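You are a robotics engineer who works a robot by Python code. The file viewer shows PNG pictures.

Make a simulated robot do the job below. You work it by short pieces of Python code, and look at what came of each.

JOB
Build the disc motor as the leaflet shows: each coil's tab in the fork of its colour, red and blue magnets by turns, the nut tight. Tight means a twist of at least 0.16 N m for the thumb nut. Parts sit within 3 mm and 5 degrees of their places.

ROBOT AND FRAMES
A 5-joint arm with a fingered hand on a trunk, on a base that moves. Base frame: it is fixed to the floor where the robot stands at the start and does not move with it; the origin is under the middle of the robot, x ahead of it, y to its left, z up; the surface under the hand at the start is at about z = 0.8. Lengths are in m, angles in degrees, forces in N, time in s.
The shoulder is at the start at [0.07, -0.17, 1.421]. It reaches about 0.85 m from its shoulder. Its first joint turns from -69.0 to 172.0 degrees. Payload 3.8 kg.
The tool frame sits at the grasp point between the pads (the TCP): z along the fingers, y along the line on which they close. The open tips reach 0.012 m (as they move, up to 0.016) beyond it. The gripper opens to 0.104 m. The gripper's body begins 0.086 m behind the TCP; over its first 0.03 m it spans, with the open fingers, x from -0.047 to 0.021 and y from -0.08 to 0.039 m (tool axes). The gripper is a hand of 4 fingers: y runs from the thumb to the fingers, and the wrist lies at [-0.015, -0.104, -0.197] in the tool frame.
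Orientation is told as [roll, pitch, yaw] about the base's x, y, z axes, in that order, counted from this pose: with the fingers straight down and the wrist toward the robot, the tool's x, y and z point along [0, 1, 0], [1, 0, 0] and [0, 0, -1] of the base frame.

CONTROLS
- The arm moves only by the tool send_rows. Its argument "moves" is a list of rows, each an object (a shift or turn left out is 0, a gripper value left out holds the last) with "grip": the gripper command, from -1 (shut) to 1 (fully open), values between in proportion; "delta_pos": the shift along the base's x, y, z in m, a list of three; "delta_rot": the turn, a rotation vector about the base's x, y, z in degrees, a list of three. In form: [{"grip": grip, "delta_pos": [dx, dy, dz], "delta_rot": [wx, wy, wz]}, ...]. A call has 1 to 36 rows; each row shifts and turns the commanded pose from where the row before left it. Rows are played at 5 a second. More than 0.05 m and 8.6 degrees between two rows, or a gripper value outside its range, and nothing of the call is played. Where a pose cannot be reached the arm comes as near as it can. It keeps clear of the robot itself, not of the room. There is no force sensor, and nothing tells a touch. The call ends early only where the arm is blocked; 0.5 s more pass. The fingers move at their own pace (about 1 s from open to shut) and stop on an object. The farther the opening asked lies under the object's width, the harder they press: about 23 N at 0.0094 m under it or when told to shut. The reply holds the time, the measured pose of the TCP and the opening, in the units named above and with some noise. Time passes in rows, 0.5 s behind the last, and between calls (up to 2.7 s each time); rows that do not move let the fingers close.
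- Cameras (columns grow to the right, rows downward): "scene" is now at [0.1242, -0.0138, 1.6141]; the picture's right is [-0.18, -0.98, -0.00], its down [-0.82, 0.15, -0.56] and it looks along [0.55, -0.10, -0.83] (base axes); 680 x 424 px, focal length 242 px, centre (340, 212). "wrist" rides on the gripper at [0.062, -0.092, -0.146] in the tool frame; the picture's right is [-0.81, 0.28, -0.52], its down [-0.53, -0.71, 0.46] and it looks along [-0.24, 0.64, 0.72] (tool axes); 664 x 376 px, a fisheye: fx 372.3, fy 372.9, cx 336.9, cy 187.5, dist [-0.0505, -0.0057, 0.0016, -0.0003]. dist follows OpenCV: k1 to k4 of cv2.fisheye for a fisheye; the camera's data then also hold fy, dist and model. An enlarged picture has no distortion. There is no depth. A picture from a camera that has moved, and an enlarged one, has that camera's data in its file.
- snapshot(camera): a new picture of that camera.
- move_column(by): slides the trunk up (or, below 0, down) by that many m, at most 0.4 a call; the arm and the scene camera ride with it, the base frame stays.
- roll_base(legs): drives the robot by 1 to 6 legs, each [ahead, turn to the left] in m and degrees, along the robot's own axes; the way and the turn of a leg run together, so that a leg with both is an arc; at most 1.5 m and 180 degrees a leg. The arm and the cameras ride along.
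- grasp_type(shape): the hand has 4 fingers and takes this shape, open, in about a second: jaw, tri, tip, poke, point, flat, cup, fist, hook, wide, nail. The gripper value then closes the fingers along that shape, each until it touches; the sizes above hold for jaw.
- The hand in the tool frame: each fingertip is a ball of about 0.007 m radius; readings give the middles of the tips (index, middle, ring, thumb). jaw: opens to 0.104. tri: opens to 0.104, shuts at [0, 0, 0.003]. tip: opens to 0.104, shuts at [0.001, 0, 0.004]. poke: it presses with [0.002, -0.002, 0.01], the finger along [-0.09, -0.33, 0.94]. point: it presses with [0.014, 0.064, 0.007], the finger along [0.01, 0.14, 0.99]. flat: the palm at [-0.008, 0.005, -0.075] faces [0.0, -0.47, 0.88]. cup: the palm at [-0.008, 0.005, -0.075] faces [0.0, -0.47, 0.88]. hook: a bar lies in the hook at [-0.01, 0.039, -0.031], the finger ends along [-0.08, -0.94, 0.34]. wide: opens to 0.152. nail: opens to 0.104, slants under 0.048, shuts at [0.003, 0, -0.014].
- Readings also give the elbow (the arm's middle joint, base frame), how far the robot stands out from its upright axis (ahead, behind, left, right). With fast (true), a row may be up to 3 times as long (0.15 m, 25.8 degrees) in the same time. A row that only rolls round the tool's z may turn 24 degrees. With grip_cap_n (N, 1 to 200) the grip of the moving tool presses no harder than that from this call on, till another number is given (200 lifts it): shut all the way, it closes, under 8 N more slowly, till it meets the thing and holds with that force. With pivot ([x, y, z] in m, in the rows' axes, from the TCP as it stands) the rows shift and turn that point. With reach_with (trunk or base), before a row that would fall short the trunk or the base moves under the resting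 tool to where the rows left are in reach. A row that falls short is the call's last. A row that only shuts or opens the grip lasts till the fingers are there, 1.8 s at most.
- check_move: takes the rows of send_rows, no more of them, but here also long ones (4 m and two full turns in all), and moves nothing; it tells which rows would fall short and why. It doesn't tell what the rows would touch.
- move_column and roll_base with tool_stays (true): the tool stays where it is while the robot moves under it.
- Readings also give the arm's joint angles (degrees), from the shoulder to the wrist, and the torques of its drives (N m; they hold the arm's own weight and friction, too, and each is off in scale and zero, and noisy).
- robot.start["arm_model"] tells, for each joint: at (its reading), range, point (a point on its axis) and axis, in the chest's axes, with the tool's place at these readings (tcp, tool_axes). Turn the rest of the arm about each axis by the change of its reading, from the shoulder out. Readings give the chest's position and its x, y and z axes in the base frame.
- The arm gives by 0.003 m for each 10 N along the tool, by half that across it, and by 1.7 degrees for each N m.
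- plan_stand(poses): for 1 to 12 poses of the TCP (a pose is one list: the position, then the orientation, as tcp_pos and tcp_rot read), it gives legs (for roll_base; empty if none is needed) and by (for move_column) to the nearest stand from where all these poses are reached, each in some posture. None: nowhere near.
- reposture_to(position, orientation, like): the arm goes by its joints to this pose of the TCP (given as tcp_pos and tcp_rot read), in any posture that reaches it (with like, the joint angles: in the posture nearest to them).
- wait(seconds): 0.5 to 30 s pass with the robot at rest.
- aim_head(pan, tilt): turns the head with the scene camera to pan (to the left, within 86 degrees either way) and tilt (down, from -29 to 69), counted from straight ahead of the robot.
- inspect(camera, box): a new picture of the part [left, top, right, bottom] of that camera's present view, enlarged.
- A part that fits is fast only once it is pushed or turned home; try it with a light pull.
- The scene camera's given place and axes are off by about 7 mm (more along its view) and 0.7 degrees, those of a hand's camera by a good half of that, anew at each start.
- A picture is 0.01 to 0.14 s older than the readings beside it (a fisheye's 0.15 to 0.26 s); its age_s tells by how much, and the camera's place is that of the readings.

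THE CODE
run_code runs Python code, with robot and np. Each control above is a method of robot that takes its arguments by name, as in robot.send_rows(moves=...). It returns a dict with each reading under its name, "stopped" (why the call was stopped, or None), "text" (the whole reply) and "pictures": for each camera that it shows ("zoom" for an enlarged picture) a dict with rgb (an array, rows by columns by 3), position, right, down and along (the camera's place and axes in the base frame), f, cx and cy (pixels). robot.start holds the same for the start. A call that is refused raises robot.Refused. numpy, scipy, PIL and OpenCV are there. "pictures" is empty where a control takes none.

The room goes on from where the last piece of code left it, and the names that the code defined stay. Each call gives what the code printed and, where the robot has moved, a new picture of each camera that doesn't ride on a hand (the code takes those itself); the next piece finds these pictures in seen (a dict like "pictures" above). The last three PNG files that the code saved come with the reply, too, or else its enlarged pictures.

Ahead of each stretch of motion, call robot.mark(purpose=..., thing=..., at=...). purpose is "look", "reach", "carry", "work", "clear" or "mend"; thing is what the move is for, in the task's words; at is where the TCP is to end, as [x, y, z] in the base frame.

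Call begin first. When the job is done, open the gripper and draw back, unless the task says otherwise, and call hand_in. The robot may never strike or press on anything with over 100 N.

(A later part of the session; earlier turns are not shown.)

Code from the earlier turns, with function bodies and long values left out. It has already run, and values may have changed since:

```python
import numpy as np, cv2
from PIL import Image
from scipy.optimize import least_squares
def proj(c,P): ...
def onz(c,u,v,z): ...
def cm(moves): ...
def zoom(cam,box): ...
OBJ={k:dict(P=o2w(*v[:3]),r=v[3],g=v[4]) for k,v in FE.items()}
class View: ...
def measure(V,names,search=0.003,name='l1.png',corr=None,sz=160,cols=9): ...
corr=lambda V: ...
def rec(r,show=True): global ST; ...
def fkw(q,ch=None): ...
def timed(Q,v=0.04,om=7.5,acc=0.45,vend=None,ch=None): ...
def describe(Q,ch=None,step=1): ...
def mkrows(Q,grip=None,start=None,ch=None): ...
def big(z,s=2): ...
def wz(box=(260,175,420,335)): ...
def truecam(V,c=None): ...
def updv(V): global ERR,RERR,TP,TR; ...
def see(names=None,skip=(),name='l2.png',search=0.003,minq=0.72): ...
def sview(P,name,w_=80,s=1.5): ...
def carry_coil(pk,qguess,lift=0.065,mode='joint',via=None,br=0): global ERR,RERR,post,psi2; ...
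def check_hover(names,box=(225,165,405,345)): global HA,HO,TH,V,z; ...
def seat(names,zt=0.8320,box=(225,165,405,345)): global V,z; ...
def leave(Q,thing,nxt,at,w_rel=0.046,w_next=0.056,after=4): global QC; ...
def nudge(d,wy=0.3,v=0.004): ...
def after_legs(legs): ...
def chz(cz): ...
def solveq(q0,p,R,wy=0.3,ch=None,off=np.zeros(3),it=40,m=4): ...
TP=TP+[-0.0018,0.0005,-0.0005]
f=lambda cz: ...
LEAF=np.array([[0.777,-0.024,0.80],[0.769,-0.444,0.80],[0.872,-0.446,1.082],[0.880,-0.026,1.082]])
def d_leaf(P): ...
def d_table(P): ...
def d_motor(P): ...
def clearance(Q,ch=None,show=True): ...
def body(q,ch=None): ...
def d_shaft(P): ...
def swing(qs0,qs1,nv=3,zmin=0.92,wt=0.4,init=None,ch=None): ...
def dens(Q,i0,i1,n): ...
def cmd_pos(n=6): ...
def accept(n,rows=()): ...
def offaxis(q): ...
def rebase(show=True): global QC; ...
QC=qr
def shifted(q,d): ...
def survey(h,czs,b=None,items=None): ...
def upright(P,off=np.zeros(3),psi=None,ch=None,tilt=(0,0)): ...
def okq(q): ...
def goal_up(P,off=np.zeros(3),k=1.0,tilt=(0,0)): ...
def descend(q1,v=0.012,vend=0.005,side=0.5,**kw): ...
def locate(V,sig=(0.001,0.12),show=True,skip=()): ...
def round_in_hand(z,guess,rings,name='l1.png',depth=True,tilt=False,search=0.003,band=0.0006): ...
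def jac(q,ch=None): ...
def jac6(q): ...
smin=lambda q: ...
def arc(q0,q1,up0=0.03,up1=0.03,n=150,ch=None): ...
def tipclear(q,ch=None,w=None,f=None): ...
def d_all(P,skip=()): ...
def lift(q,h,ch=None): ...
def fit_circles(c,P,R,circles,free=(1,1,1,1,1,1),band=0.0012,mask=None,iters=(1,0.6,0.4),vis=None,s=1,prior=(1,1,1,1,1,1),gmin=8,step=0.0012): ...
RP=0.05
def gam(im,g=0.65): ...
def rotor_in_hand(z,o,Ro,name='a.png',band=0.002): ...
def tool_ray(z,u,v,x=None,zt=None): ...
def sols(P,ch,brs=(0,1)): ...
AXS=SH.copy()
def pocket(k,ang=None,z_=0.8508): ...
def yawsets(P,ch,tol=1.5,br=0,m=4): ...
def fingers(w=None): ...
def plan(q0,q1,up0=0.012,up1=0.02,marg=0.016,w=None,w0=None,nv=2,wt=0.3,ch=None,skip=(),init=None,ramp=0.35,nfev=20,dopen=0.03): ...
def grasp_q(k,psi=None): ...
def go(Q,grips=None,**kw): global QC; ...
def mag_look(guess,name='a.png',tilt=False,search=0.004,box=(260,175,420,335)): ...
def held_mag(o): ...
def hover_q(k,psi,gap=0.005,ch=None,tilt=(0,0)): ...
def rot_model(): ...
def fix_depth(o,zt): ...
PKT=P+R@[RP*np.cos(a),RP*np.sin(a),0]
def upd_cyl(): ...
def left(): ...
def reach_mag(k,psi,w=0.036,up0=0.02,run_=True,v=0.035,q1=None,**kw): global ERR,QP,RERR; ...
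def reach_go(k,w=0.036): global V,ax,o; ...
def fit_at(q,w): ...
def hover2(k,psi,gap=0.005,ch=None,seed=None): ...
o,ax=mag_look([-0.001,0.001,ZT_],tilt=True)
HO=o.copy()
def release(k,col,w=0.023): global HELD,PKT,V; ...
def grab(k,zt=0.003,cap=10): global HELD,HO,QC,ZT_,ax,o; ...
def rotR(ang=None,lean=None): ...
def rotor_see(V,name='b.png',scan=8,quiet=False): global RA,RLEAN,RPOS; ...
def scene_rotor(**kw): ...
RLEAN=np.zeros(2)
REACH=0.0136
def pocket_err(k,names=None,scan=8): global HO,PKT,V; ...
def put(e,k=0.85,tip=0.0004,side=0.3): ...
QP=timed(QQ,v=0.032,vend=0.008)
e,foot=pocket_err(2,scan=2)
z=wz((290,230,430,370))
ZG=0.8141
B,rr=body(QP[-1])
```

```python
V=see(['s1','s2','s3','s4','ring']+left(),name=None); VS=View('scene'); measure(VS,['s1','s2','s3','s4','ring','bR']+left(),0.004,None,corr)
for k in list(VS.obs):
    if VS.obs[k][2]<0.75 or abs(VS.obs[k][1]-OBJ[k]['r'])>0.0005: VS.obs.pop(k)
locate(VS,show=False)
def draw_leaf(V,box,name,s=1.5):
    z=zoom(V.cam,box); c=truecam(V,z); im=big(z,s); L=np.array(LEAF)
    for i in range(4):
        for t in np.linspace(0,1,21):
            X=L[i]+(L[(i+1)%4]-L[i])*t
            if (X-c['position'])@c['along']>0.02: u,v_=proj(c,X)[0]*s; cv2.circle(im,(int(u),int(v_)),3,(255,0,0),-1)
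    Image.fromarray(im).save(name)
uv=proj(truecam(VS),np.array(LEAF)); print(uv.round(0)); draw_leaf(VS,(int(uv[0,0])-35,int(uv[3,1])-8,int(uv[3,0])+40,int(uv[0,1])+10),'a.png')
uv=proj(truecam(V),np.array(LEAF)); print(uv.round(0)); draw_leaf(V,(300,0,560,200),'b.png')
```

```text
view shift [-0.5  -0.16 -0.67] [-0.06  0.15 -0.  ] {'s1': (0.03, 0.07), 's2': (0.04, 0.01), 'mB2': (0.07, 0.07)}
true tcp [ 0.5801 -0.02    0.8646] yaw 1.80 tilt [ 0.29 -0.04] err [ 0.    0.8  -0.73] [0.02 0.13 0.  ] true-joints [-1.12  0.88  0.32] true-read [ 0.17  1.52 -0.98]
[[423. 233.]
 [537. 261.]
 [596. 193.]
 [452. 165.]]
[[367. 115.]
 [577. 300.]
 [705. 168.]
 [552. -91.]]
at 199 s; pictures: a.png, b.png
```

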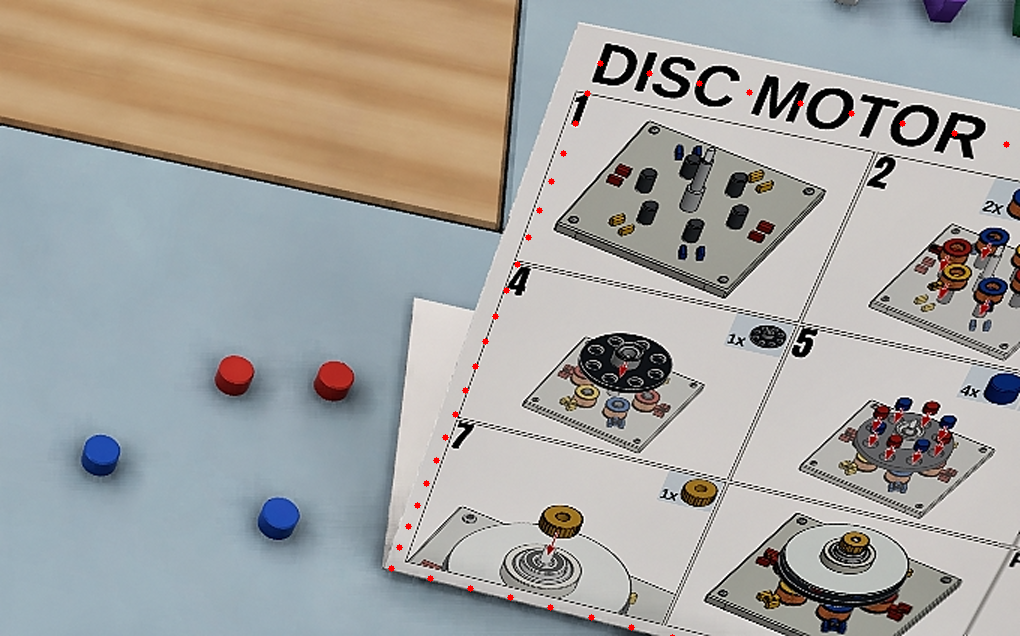

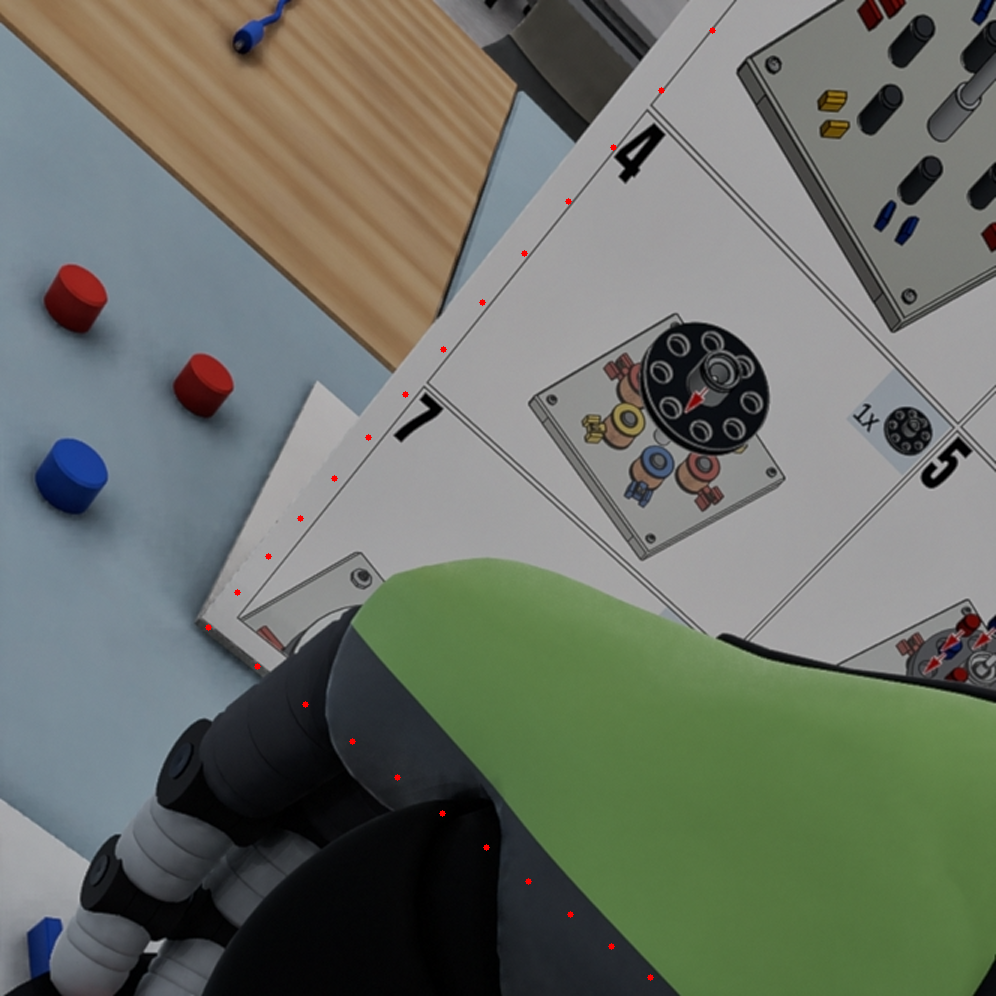

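```python
zs=zoom('scene',(405,140,615,275)); cs=truecam(VS,zs); Image.fromarray(big(zs,2)).save('a.png')
uv=proj(truecam(VS),np.array(LEAF)); z1=zoom('scene',(int(uv[0,0])-35,int(uv[3,1])-8,int(uv[3,0])+40,int(uv[0,1])+10)); c1=truecam(VS,z1)
z2=zoom('wrist',(300,0,560,200)); c2=truecam(V,z2)
print(onz(c1,384/1.5,567/1.5,0.8),onz(c2,198/1.5,620/1.5,0.8),onz(c1,414/1.5,298/1.5,0.801),onz(c2,316/1.5,381/1.5,0.801))
```

```text
[ 0.7770287  -0.02006017  0.8       ] [ 0.77701827 -0.01973013  0.8       ] [ 0.96641222 -0.02282411  0.801     ] [ 0.96639183 -0.02284747  0.801     ]
at 199 s; pictures: a.png
```

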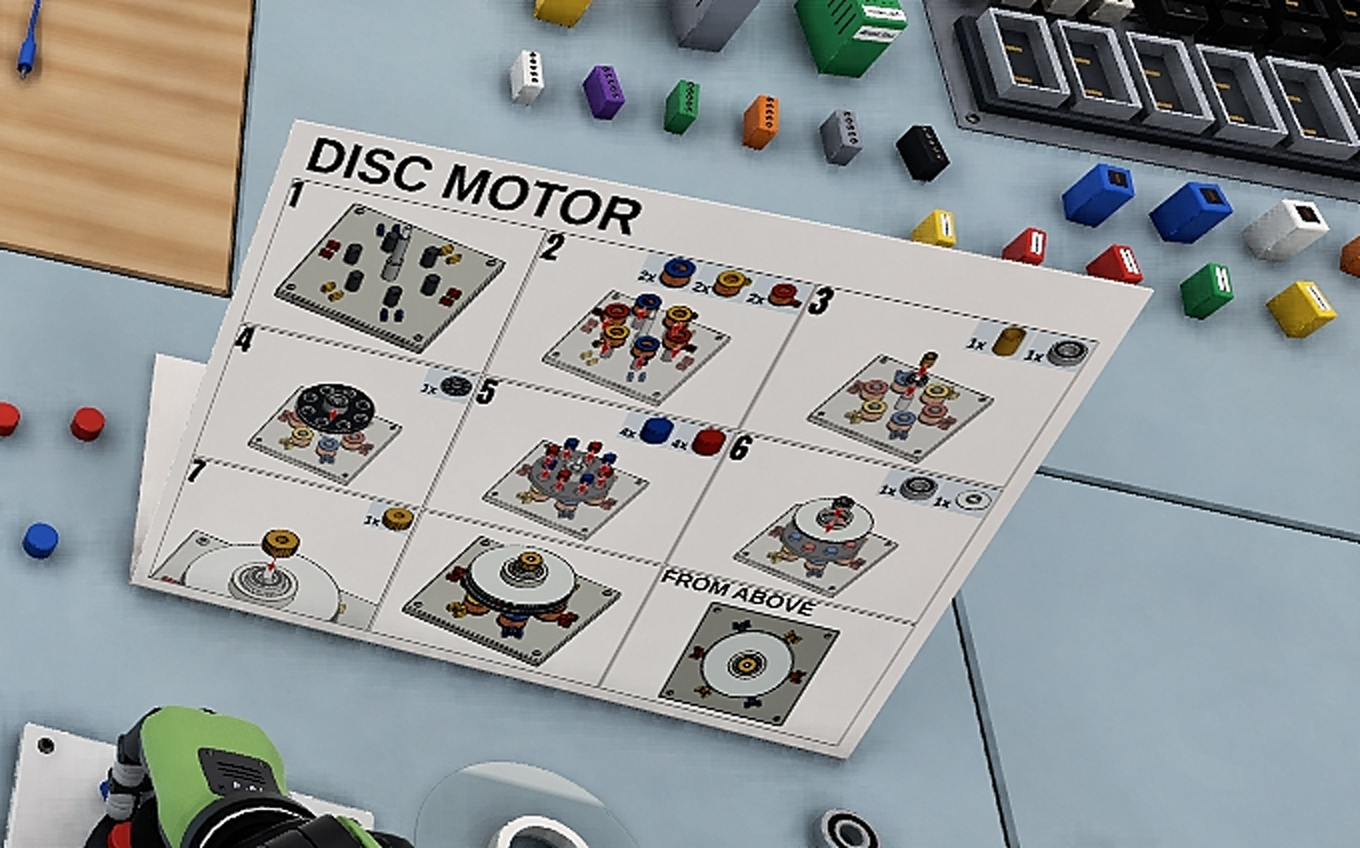

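```python
def leafc(x):
    o_=np.array([x[0],x[1],0.801]); ea=np.array([np.sin(x[2]),-np.cos(x[2]),0]); n=np.array([np.cos(x[2]),np.sin(x[2]),0]); eb=n*np.sin(x[3])+[0,0,np.cos(x[3])]
    return np.array([o_,o_+ea*x[4],o_+ea*x[4]+eb*x[5],o_+eb*x[5]])
S4=np.array([[130,581],[848,757],[1154,290],[295,121]])/2; EP=np.array([[362,414],[440,315],[585,140],[692,0]])/1.5
def f(x):
    L=leafc(x); e=(proj(cs,L)-S4).ravel(); a,b=proj(c2,np.array([L[0],L[0]+(L[3]-L[0])*0.5])); t=(b-a)/np.linalg.norm(b-a)
    return np.r_[e,(EP-a)@np.array([t[1],-t[0]]),a-np.array([198,620])/1.5]
s=least_squares(f,[0.777,-0.02,-0.017,0.35,0.42,0.3]); print(s.x,np.degrees(s.x[2:4]),s.fun.round(1)); LEAF=leafc(s.x); print(LEAF.round(4))
_o=LEAF[0].copy(); _ea=LEAF[1]-LEAF[0]; _eb=LEAF[3]-LEAF[0]
B,rr=body(QP[-1]); print(((d_leaf(B)-rr)*1e3).round(0)[16:])
for cz in (1.455,1.40,1.36,1.30):
    ch=chz(cz)
    for k in ('mB2','mR2'):
        for br,y,q in sols(np.r_[OBJ[k]['P'][:2],ZG],ch,(0,)): B,rr=body(q,ch); print(cz,k,y,((d_leaf(B)-rr)*1e3).round(0)[14:])
```

```text
[ 0.77624191 -0.01996496 -0.01936005  0.5182129   0.42149212  0.30071122] [-1.10924908 29.69141184] [ 0.2  0.6 -0.6  0.5  0.3  0.2  0.2  0.1  0.6  0.9 -2.3 -0.1  1.1 -0. ]
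[[ 0.7762 -0.02    0.801 ]
 [ 0.7681 -0.4414  0.801 ]
 [ 0.917  -0.4443  1.0622]
 [ 0.9252 -0.0228  1.0622]]
[ 55.  34.  15.  59.  36.  54.  83.  65. 178. 156. 131.]
1.455 mB2 -2 [182. 146.  56.  36.  16.  61.  37.  55.  84.  67. 179. 157. 132.]
1.4 mB2 -5 [181. 147.  55.  34.  16.  60.  38.  56.  86.  68. 180. 158. 134.]
1.36 mB2 -7 [180. 149.  54.  34.  15.  60.  39.  57.  87.  68. 180. 159. 135.]
1.36 mR2 -9 [ 97.  61.  81.  69.  57.  45.  22.  -1.   5.  36. 111.  84.  48.]
1.3 mB2 -11 [176. 151.  52.  32.  15.  60.  41.  58.  89.  70. 181. 160. 137.]
1.3 mR2 -13 [ 95.  64.  81.  68.  55.  45.  20.   1.   9.  38. 114.  87.  51.]
at 199 s; pictures: none, as the robot has not moved
```

```python
reach_mag('mB2',-2,run_=False); assert clearance(QP)>0.013; reach_go('mB2')
z=sview([0.80,0.0,0.88],'b.png',60,1.4)
```

```text
costs [np.float64(0.108), np.float64(0.108), np.float64(0.108)]
clear mm [ 3  8 13 17 29 42 49 42 35 25 19 13 10  7] min inner 10.2 max tilt 2.2 body [0.015 0.072 0.035]
0 [ 0.58  -0.021  0.865] yaw 1.8 [ 0.2 -0.1] [-24.  25. 100. -44.  40.]
2 [ 0.601 -0.01   0.883] yaw 0.7 [-0.8  0.2] [-21.  25. 102. -48.  41.]
4 [0.664 0.013 0.88 ] yaw -1.0 [-2.1  0.6] [-10.  22.  92. -48.  37.]
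6 [0.726 0.024 0.858] yaw -2.7 [-1.3  0.2] [  3.  19.  74. -44.  33.]
8 [0.77  0.033 0.839] yaw -3.2 [-0.4 -0.1] [ 14.  18.  56. -38.  29.]
10 [0.788 0.038 0.823] yaw -2.7 [-0. -0.] [ 21.  17.  42. -31.  26.]
12 [0.79  0.038 0.814] yaw -2.4 [0. 0.] [ 24.  16.  37. -27.  25.]
clearance {'leaflet': (0.015, 12, 18), 'table': (0.069, 12, 23), 'motor': (0.035, 0, 23)}
t 201.5 stop None tcp [0.7912, 0.0398, 0.8147] [0.1, 0.0, -2.4] w 0.0343 q [23.7, 16.4, 0.0, 36.8, 0.0, -27.2, 25.5] chest [0.1305, 0.1366, 1.4536] base [0.1334, 0.1369, 25.2]
q-qc [ 0.11  0.    0.21 -0.35  0.03]
rebase by [0.81 0.21 1.56] cmd-joints [-0.35 -0.47  0.05]
view shift [ 0.38 -0.48  0.12] [-0.01  0.01 -0.02] {'mR1': (0.04, 0.04), 'mB1': (0.05, 0.01), 'mB2': (0.05, 0.02)}
true tcp [0.7911 0.0407 0.8143] yaw -2.38 tilt [0.04 0.09] err [1.13 2.35 0.25] [0.08 0.02 0.07] true-joints [0.78 1.89 0.31] true-read [-0.07  0.89 -0.45]
in tool [-1.18 -1.88  3.17] axis [ 0. -0.] r 9.94 [(90, 0.02), (49, 0.02), (26, -0.05)]
map says [-1.32 -1.84  3.23]
at 202 s; pictures: scene, a.png, b.png
```

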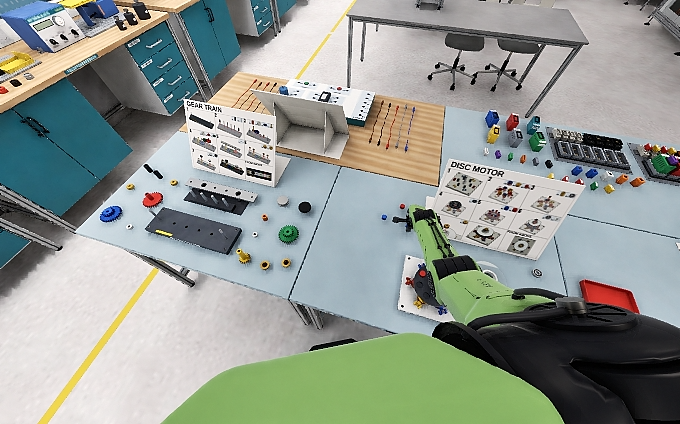

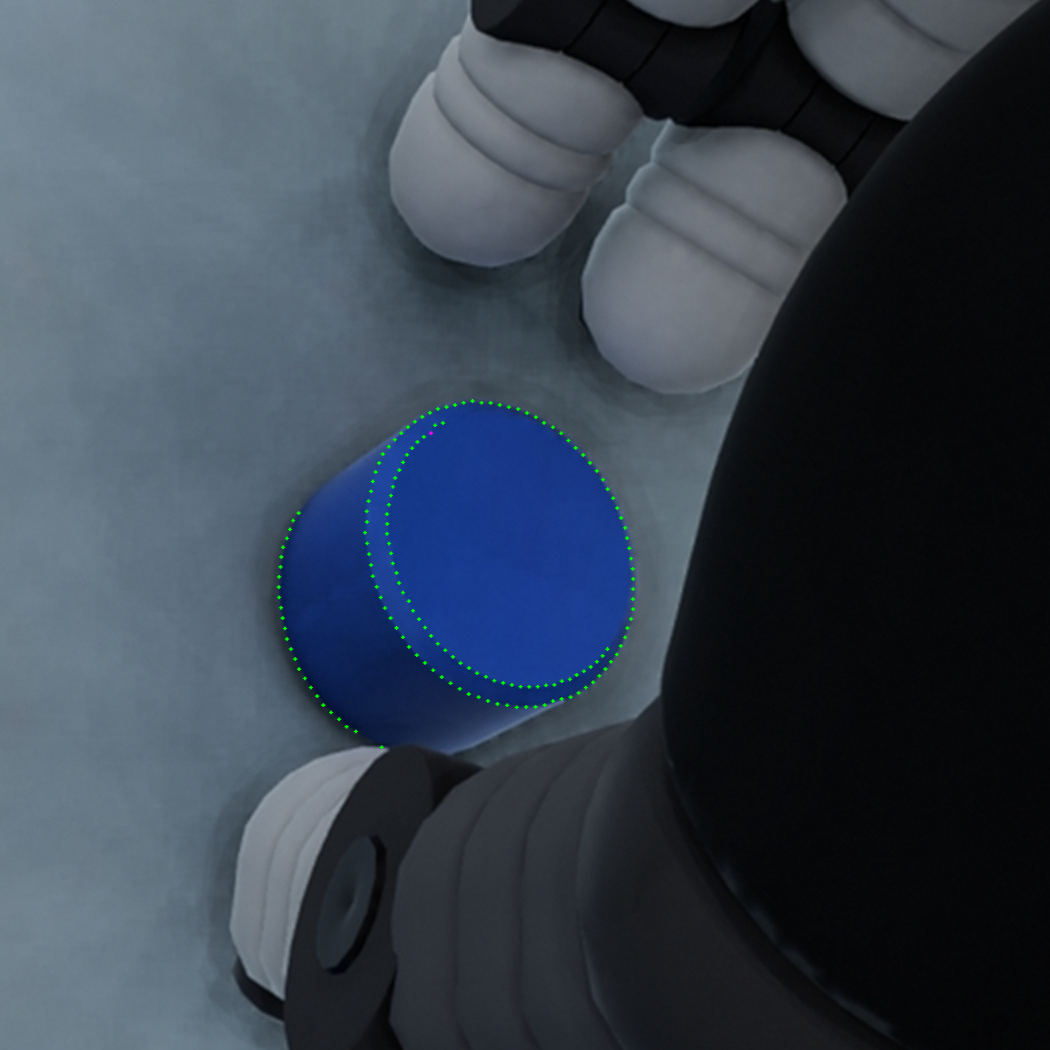

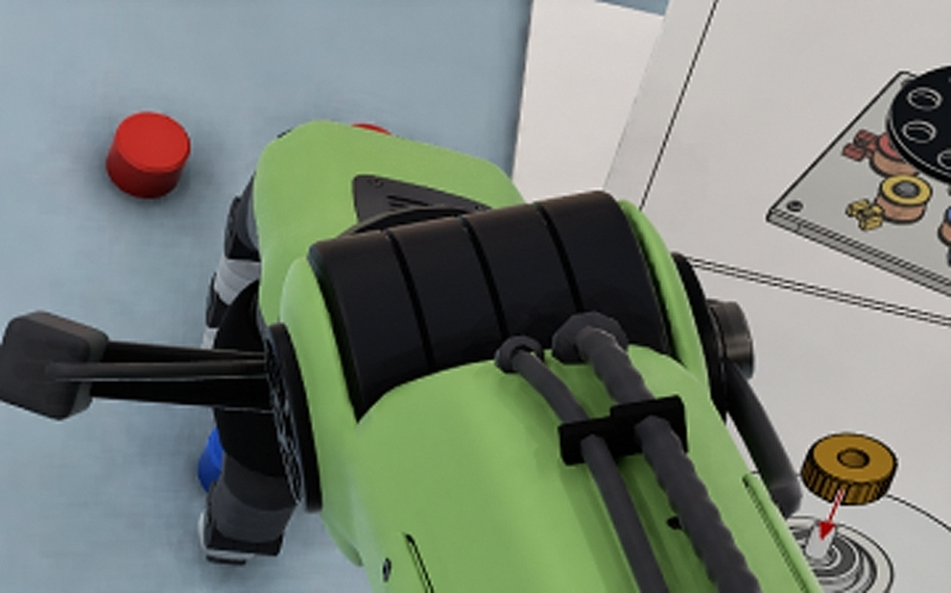

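```python
grab('mB2')
assert ST['gripper_width']>0.008 and abs(ax[0])<0.08 and abs(ax[1])<0.08
ERR=np.array([-0.0004,0.0014,0.0003]); RERR=np.eye(3)
q1=hover_q(3,7); print(fit_at(lift(q1,-0.007),0.022))
QQ=plan(QC,q1,up0=0.02,up1=0.015,marg=0.014,w=0.0138); QP=timed(QQ,v=0.035,vend=0.008); describe(QP,step=2); assert clearance(QP)>0.012
robot.mark(purpose='carry',thing='blue magnet',at=[float(x) for x in pocket(3,z_=0.865)]); go(QP)
e,foot=pocket_err(3,scan=2)
```

```text
t 202.8 stop None tcp [0.7916, 0.0402, 0.8148] [0.1, 0.0, -2.4] w 0.0127 q [23.8, 16.4, 0.0, 36.7, 0.0, -27.1, 25.5] chest [0.1307, 0.1369, 1.4537] base [0.1334, 0.1369, 25.2]
view shift [ 0.44 -0.77  0.18] [-0.02 -0.01 -0.04] {'mR1': (0.02, 0.03), 'mB1': (0.02, -0.01)}
true tcp [0.7915 0.0408 0.8145] yaw -2.39 tilt [0.02 0.08] err [1.43 2.27 0.43] [ 0.09 -0.01  0.06] true-joints [0.3  1.52 0.03] true-read [-0.07  0.55 -0.34]
in tool [-1.24 -0.5   4.33] axis [ 0.05 -0.65] r 9.87 [(53, -0.0), (29, -0.02), (18, 0.01)]
depth by the map 3.46 [[0.009, 0.0107, 0.0041], [-0.0083, 0.0114, 0.0042], [-0.0246, -0.0071, -0.0556], [0.0002, -0.0181, 0.003]]
[ 9.8  9.3 19.  28.8 51.9  1.6  5.4 17.1 27.  38.7 29.2 30.2 32.  41.1
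 25.2]
costs [np.float64(0.126), np.float64(0.126), np.float64(0.126)]
clear mm [-2  8 15 19 25 29 31 43 36 26 17 14 14  7] min inner 12.7 max tilt 3.1 body [0.015 0.069 0.042]
0 [0.79  0.038 0.814] yaw -2.5 [ 0. -0.] [ 24.  16.  37. -27.  26.]
2 [0.784 0.037 0.826] yaw -2.9 [-0.  -0.1] [ 19.  17.  46. -33.  27.]
4 [0.741 0.029 0.839] yaw -2.4 [-0.5 -0.1] [  8.  18.  65. -40.  30.]
6 [0.684 0.019 0.862] yaw 0.2 [-2.1 -0.2] [ -5.  20.  84. -45.  33.]
8 [0.623 0.011 0.888] yaw 3.7 [-3.  -0.1] [-18.  23. 100. -47.  36.]
10 [ 0.575 -0.002  0.891] yaw 5.7 [-1.7 -0. ] [-26.  25. 107. -46.  38.]
12 [ 0.552 -0.011  0.884] yaw 6.3 [-0.5 -0. ] [-30.  26. 108. -44.  39.]
14 [ 0.544 -0.014  0.875] yaw 6.7 [-0. -0.] [-30.  26. 106. -43.  38.]
15 [ 0.543 -0.015  0.873] yaw 6.7 [-0. -0.] [-30.  25. 106. -42.  38.]
clearance {'leaflet': (0.015, 0, 18), 'table': (0.069, 0, 23), 'motor': (0.04, 15, 18)}
t 206.3 stop None tcp [0.5437, -0.0149, 0.871] [0.1, -0.1, 6.8] w 0.0132 q [-30.3, 25.2, 0.0, 105.4, 0.0, -41.7, 37.7] chest [0.1308, 0.1368, 1.4537] base [0.1334, 0.1369, 25.2]
q-qc [-0.   -0.14 -0.37  0.45 -0.21]
rebase by [-0.09 -0.11  0.24] cmd-joints [ 0.52 -0.05  2.02]
view shift [ 0.04 -0.42 -0.79] [-0.05  0.04  0.01] {'s1': (0.06, 0.05), 's2': (0.03, -0.08), 's3': (0.02, 0.08)}
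true tcp [ 0.543  -0.0141  0.8719] yaw 6.87 tilt [0.01 0.11] err [-0.34  0.65 -1.13] [0.1  0.08 0.05] true-joints [0.18 0.59 0.89] true-read [-0.66  0.8   0.87]
rotor off [-0.71  0.82  1.59] lean [-0.16 -0.  ] angle -29.36 [69, 65, 17, 0, 2, 5, 5, 32, 22, 39, 21]
in tool [-1.02 -0.14  2.81] axis [-0.45  1.02] r 9.85 [(40, 0.0), (25, 0.01), (17, 0.0)]
foot - pocket [ 0.95 -1.3   3.61] lean [ 1.1 -0.4] fingertips over the disc 5.9
at 206 s; pictures: scene, b.png, a.png
```

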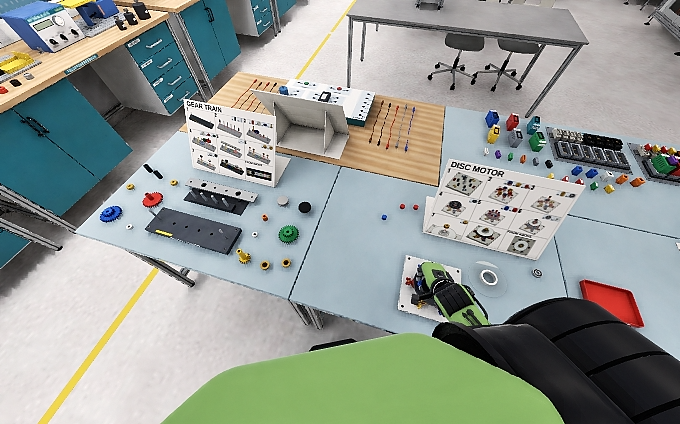

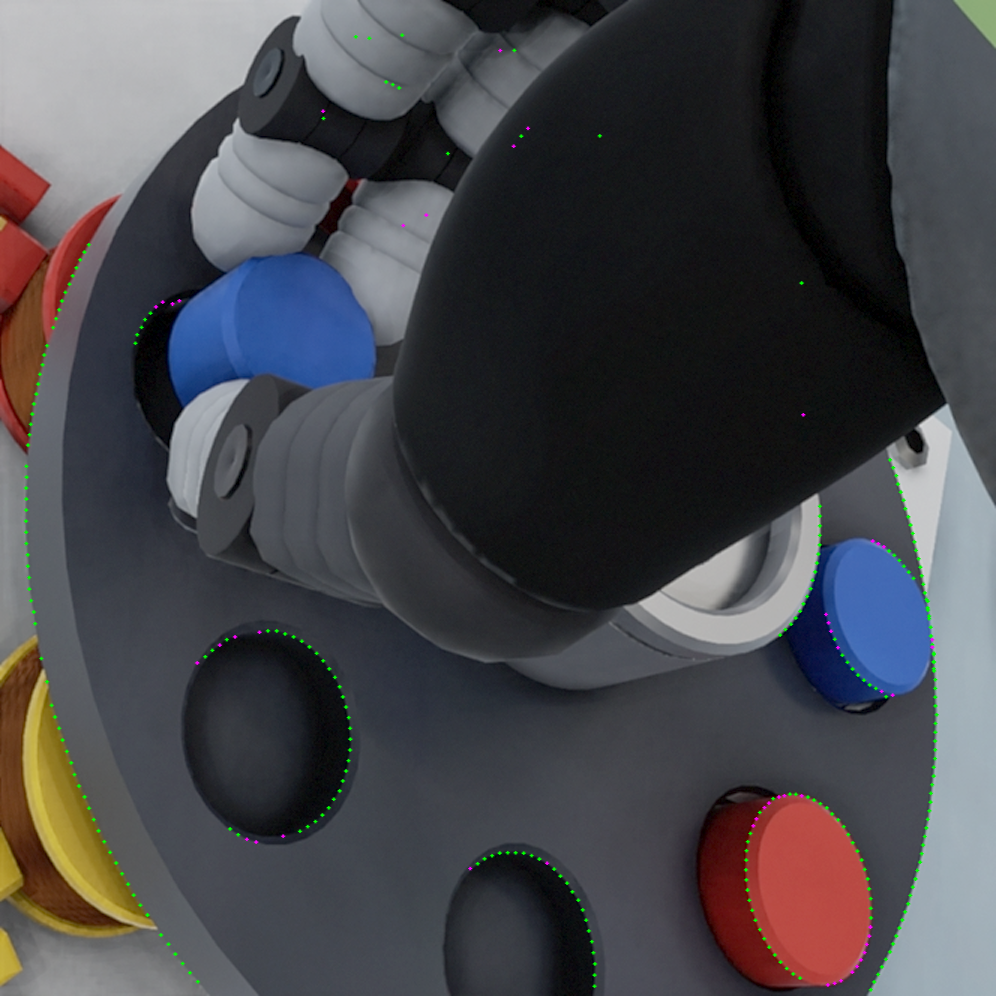

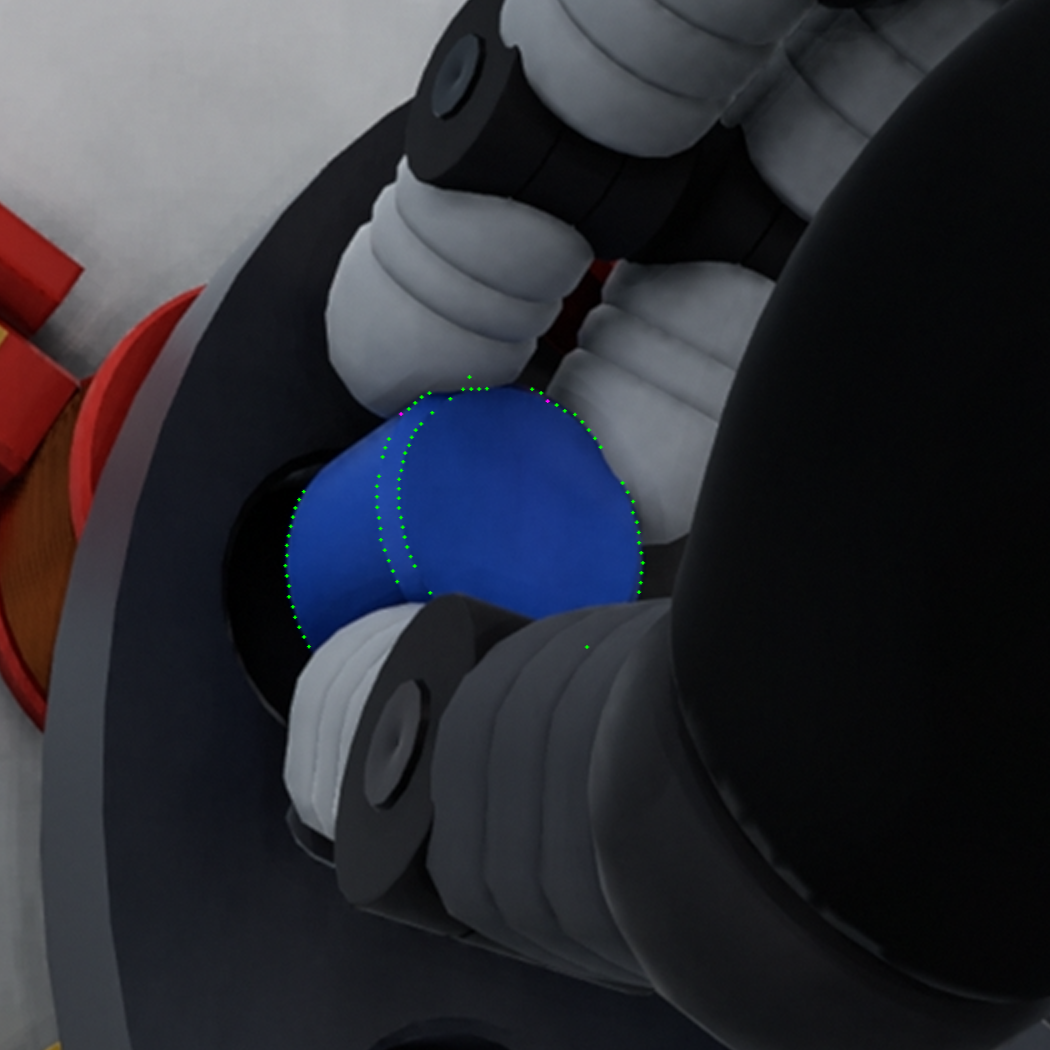

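```python
def pocket_err(k,names=None,scan=8):
    global HO,PKT,V
    V=see(names or ['s1','s2','s3','s4','ring']+left(),name=None); P,R=rotor_see(V,scan=scan); o,ax=mag_look(HO,tilt=True); HO=o.copy()
    cam=truecam(V)['position']; sh=(P-cam)/(P-cam)[2]*0.65*(0.8511-P[2]) if np.hypot(*RLEAN)<1 else 0
    a=np.radians(45*k); PKT=P+sh+R@[RP*np.cos(a),RP*np.sin(a),0]; foot=TP+TR@(o-0.0131*ax); e=foot-PKT
    print('foot - pocket',(e*1e3).round(2),'lean',np.degrees((TR@ax)[:2]).round(1),'fingertips over the disc %.1f'%((TP[2]-REACH-PKT[2])*1e3)); return e,o-0.0131*ax
e,foot=pocket_err(3,scan=0); put(e,k=1,tip=0.0002); e,foot=pocket_err(3,scan=2)
```

```text
view shift [ 0.04 -0.42 -0.8 ] [-0.05  0.04  0.01] {'s1': (0.06, 0.05), 's2': (0.03, -0.08), 's3': (0.02, 0.09)}
true tcp [ 0.543  -0.0141  0.8719] yaw 6.87 tilt [0.01 0.11] err [-0.34  0.65 -1.14] [0.1  0.08 0.05] true-joints [0.18 0.6  0.88] true-read [-0.66  0.8   0.86]
rotor off [-0.72  0.82  1.6 ] lean [-0.16 -0.01] angle -29.34 [68, 67, 17, 0, 2, 7, 4, 31, 23, 40, 21]
in tool [-0.95 -0.27  2.59] axis [-0.37  1.04] r 9.78 [(40, -0.01), (25, -0.01), (17, -0.01)]
foot - pocket [ 0.28 -0.76  4.65] lean [ 1.1 -0.4] fingertips over the disc 6.7
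shift [-0.28  0.76 -6.53] [-0.  0. -0. -0. -0. -0.]
t 207.6 stop None tcp [0.5425, -0.0142, 0.8661] [0.2, 0.0, 6.8] w 0.0134 q [-29.9, 24.6, 0.0, 104.1, 0.0, -40.7, 37.1] chest [0.1305, 0.1368, 1.4537] base [0.1334, 0.1369, 25.2]
q-qc [ 0.02 -0.09 -0.24  0.16  0.17]
rebase by [ 0.15  0.09 -0.24] cmd-joints [0.59 0.19 0.95]
[1.18, 4.62, -0.75, 4.55, 0.1, 0.7, -0.01]
view shift [ 0.24 -0.04  0.36] [-0.04 -0.03 -0.03] {'s1': (0.03, 0.05), 's2': (0.04, -0.01), 's3': (0.02, 0.08)}
true tcp [ 0.5419 -0.0127  0.8659] yaw 6.91 tilt [-0.11  0.2 ] err [-1.14  1.27 -0.41] [ 0.08 -0.06  0.01] true-joints [-0.56  1.46  0.54] true-read [-0.56  1.51 -0.18]
rotor off [-0.83  0.64  0.89] lean [-0.45  0.08] angle -29.27 [70, 70, 19, 0, 0, 4, 5, 24, 12, 45, 21]
in tool [-0.98 -0.27  2.6 ] axis [-0.11  1.12] r 9.79 [(39, 0.0), (25, 0.02), (17, 0.0)]
foot - pocket [-0.33  0.53 -0.91] lean [ 1.  -0.2] fingertips over the disc 1.2
at 208 s; pictures: scene, b.png, a.png
```

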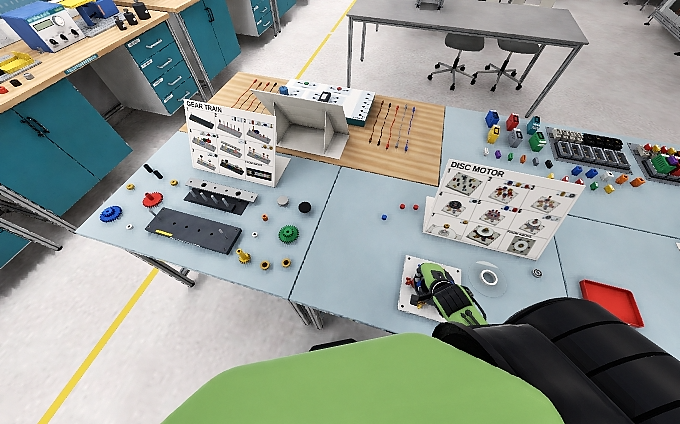

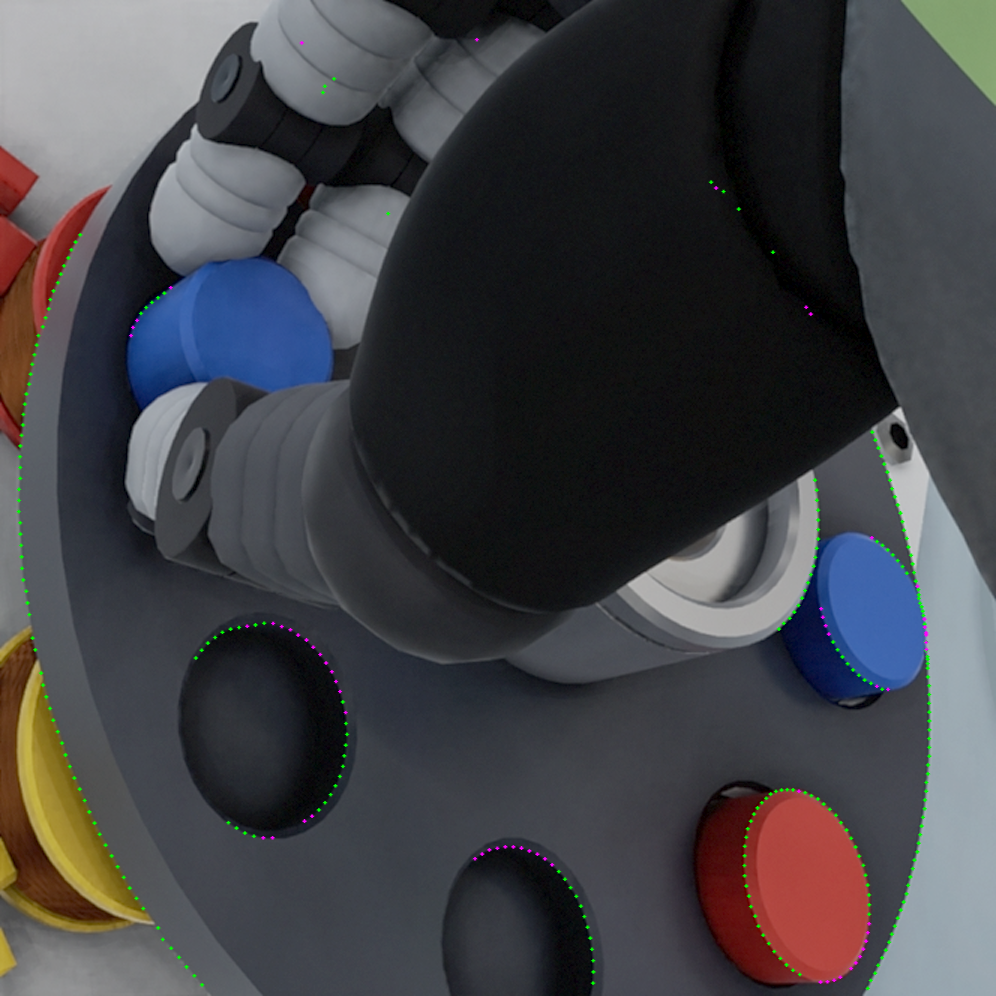

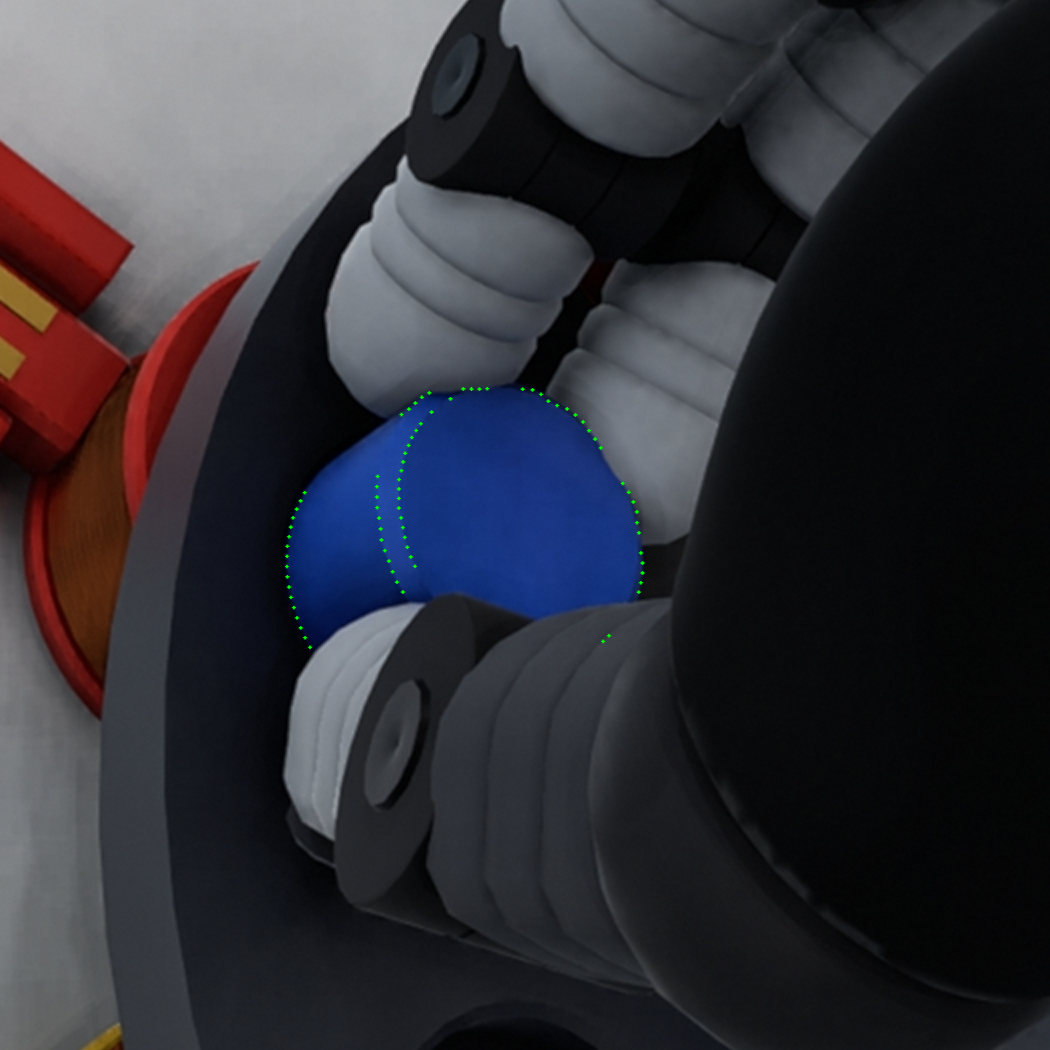

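```python
release(3,'blue',w=0.022)
```

```text
t 208.8 stop None tcp [0.5426, -0.0145, 0.8661] [0.1, 0.0, 6.8] w 0.0206 q [-29.9, 24.6, 0.0, 104.1, 0.0, -40.7, 37.1] chest [0.1306, 0.1368, 1.4537] base [0.1334, 0.1369, 25.2]
view shift [ 0.44 -0.29 -0.17] [-0.04 -0.01 -0.01] {'s1': (0.03, 0.06), 's2': (0.02, -0.0), 's3': (0.02, 0.08)}
true tcp [ 0.5423 -0.0132  0.8654] yaw 6.92 tilt [-0.09  0.18] err [-0.87  0.72 -0.93] [ 0.06 -0.05  0.02] true-joints [-0.28  0.91  0.02] true-read [-0.3   1.32 -0.72]
rotor off [-0.79  0.75  0.87] lean [-0.33  0.07] angle -29.37 [74, 64, 18, 1, 0, 2, 7, 27, 12, 50, 18]
0.007 [ 0.08 -0.65  7.  ] 9.93 0.71
0.009 [-1.21  0.    9.  ] 9.81 0.72
at 209 s; pictures: scene, b.png, a.png
```

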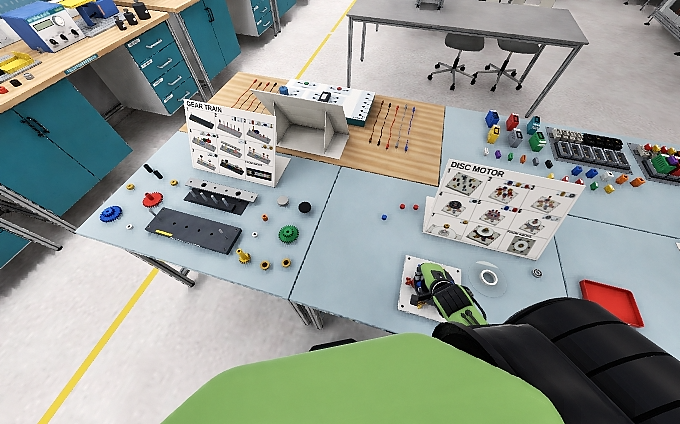

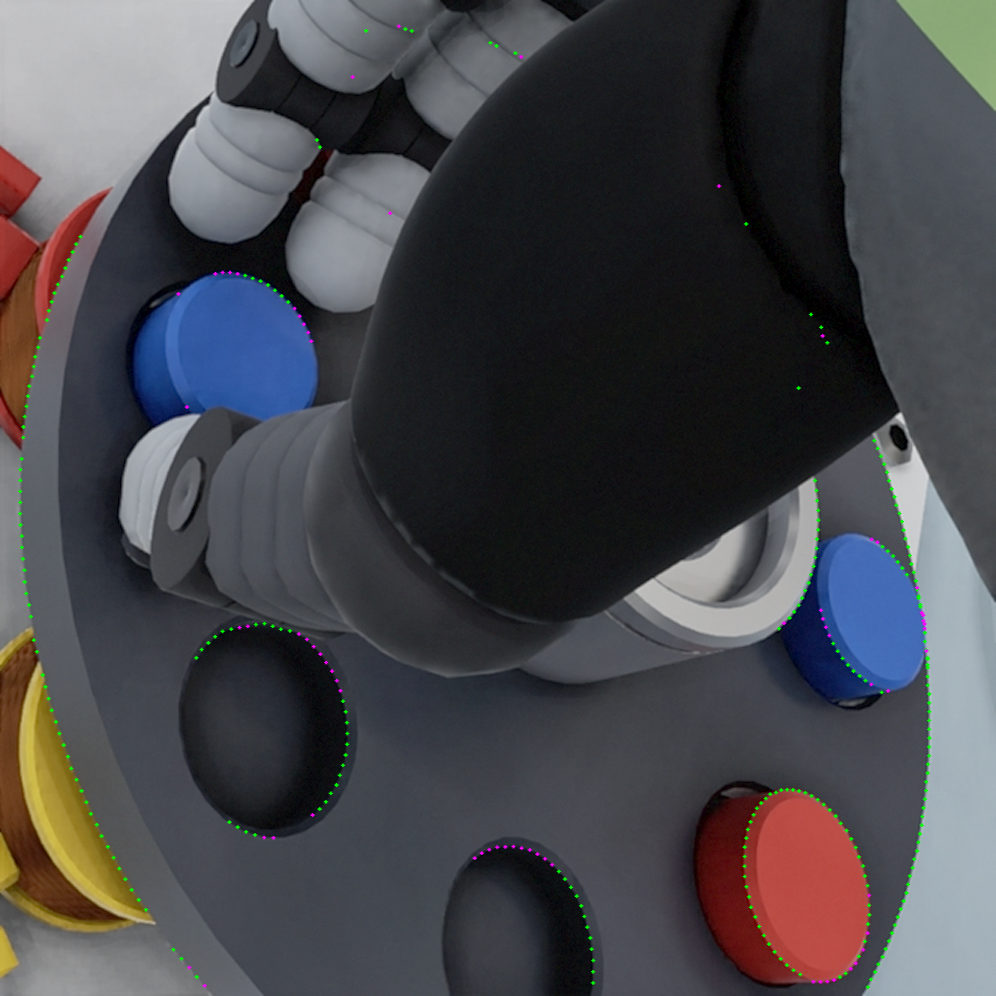

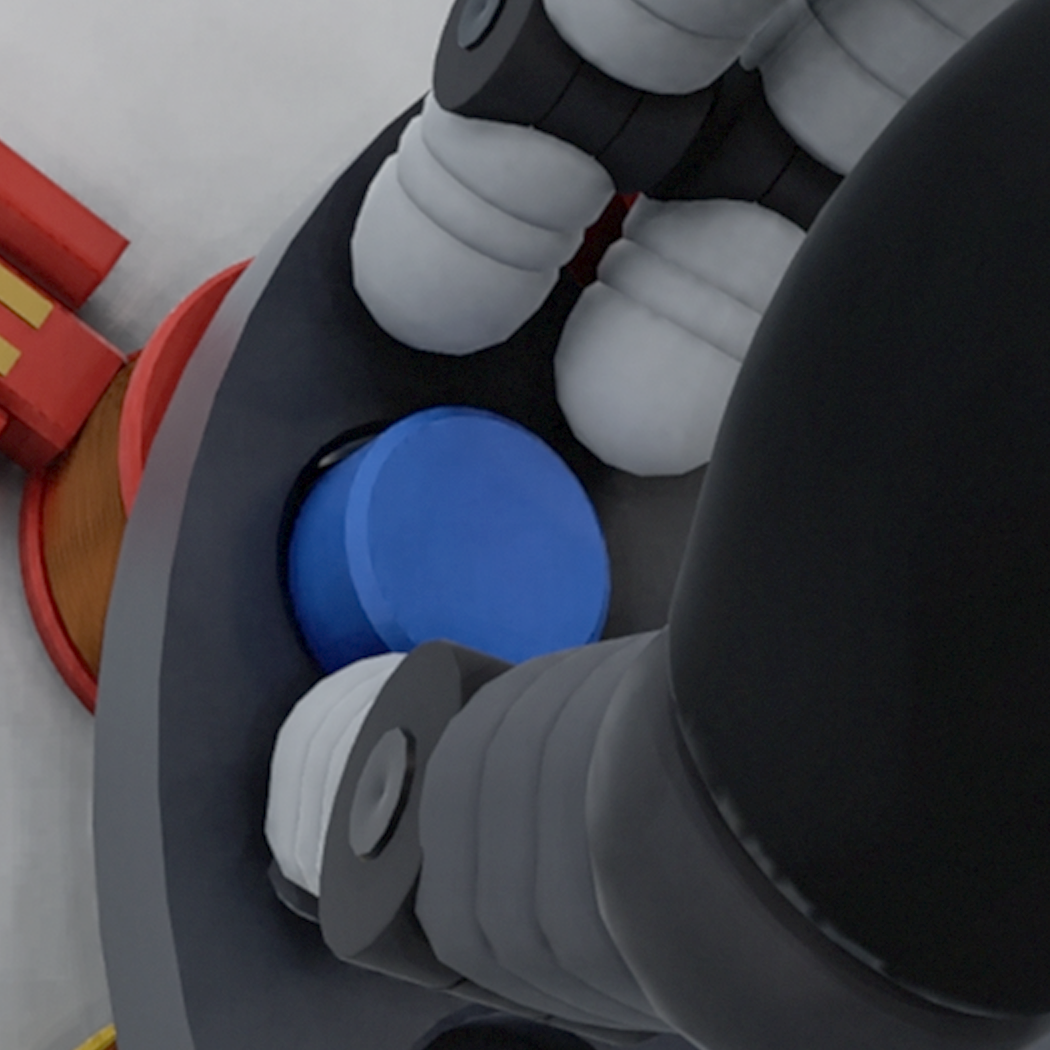

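```python
RPOS=np.r_[AXS[:2],0.8508]; RA=-29.4; upd_cyl(); ERR=np.zeros(3)
def fit_ch(q,w,ch,skip=()):
    p,R=fkw(q,ch); H=np.array(fingers(w)); X=p+H[:,:3]@R.T; return ((d_all(X,skip=('disc','coils','forks')+tuple(skip))-H[:,3])*1e3).round(0)
for cz in (1.34,1.32,1.30,1.285):
    ch=chz(cz); print('cz',cz)
    for a in (15.6,40,60,85,105.6,-119.4):
        P=np.r_[AXS[:2]+RP*np.array([np.cos(np.radians(a)),np.sin(np.radians(a))]),0.8655]
        for br,y,q in sols(P,ch,(0,)): print('  ',a,y,q.round(0),'smin %.3f'%smin(q),fit_ch(q,0.021,ch,['k%d'%i for i in range(8)]).min())
    for k in ('mB1','mR1','mR2'):
        for br,y,q in sols(np.r_[OBJ[k]['P'][:2],ZG],ch,(0,)): B,rr=body(q,ch); print('  ',k,y,q.round(0),((d_leaf(B)-rr)*1e3).min().round(0),((d_table(B)-rr)*1e3).min().round(0),((d_motor(B)-rr)*1e3).min().round(0))
```

```text
cz 1.34
   15.6 -21 [-23.  37. 120. -76.  68.] smin 0.366 1.0
   40 -14 [-24.  35. 122. -73.  62.] smin 0.360 10.0
   60 -9 [-26.  35. 124. -71.  58.] smin 0.348 17.0
   85 -4 [-30.  35. 126. -68.  55.] smin 0.324 16.0
   105.6 0 [-34.  36. 128. -64.  55.] smin 0.296 11.0
   mB1 6 [ 23.  11.  66. -54.  18.] 117.0 69.0 122.0
   mR1 -4 [ 37.  17.  39. -43.  23.] 50.0 69.0 144.0
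   mR2 -11 [ 39.  21.  33. -41.  27.] -0.0 69.0 144.0
cz 1.32
   15.6 -26 [-22.  38. 123. -83.  72.] smin 0.364 4.0
   40 -18 [-23.  36. 125. -80.  65.] smin 0.350 12.0
   60 -13 [-25.  36. 127. -77.  61.] smin 0.335 19.0
   85 -7 [-30.  36. 130. -73.  58.] smin 0.305 15.0
   105.6 -3 [-34.  38. 132. -70.  58.] smin 0.272 10.0
   mB1 6 [ 22.  12.  71. -58.  18.] 117.0 69.0 110.0
   mR1 -5 [ 35.  17.  46. -48.  24.] 51.0 69.0 125.0
   mR2 -12 [ 37.  21.  42. -47.  29.] 0.0 69.0 123.0
cz 1.3
   15.6 -32 [-19.  38. 126. -91.  75.] smin 0.370 6.0
   40 -23 [-21.  37. 128. -87.  68.] smin 0.349 14.0
   60 -17 [-24.  36. 131. -84.  64.] smin 0.328 21.0
   85 -11 [-28.  37. 134. -80.  62.] smin 0.294 14.0
   105.6 -7 [-33.  39. 136. -76.  62.] smin 0.257 8.0
   -119.4 -23 [-52.  69. 134. -73. 108.] smin 0.111 14.0
   mB1 5 [ 22.  12.  75. -62.  19.] 117.0 69.0 100.0
   mR1 -6 [ 34.  18.  52. -53.  25.] 51.0 69.0 109.0
   mR2 -13 [ 35.  22.  48. -52.  31.] 1.0 69.0 106.0
cz 1.285
   15.6 -36 [-17.  38. 128. -97.  77.] smin 0.379 9.0
   40 -26 [-19.  37. 130. -92.  70.] smin 0.352 16.0
   60 -20 [-22.  36. 133. -89.  66.] smin 0.328 20.0
   85 -14 [-27.  37. 136. -85.  64.] smin 0.292 13.0
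   105.6 -11 [-32.  40. 138. -82.  65.] smin 0.253 6.0
   mB1 5 [ 22.  12.  77. -65.  19.] 117.0 69.0 92.0
   mR1 -6 [ 34.  18.  56. -57.  26.] 52.0 69.0 96.0
   mR2 -14 [ 35.  22.  52. -56.  31.] 1.0 69.0 93.0
at 209 s; pictures: none, as the robot has not moved
```

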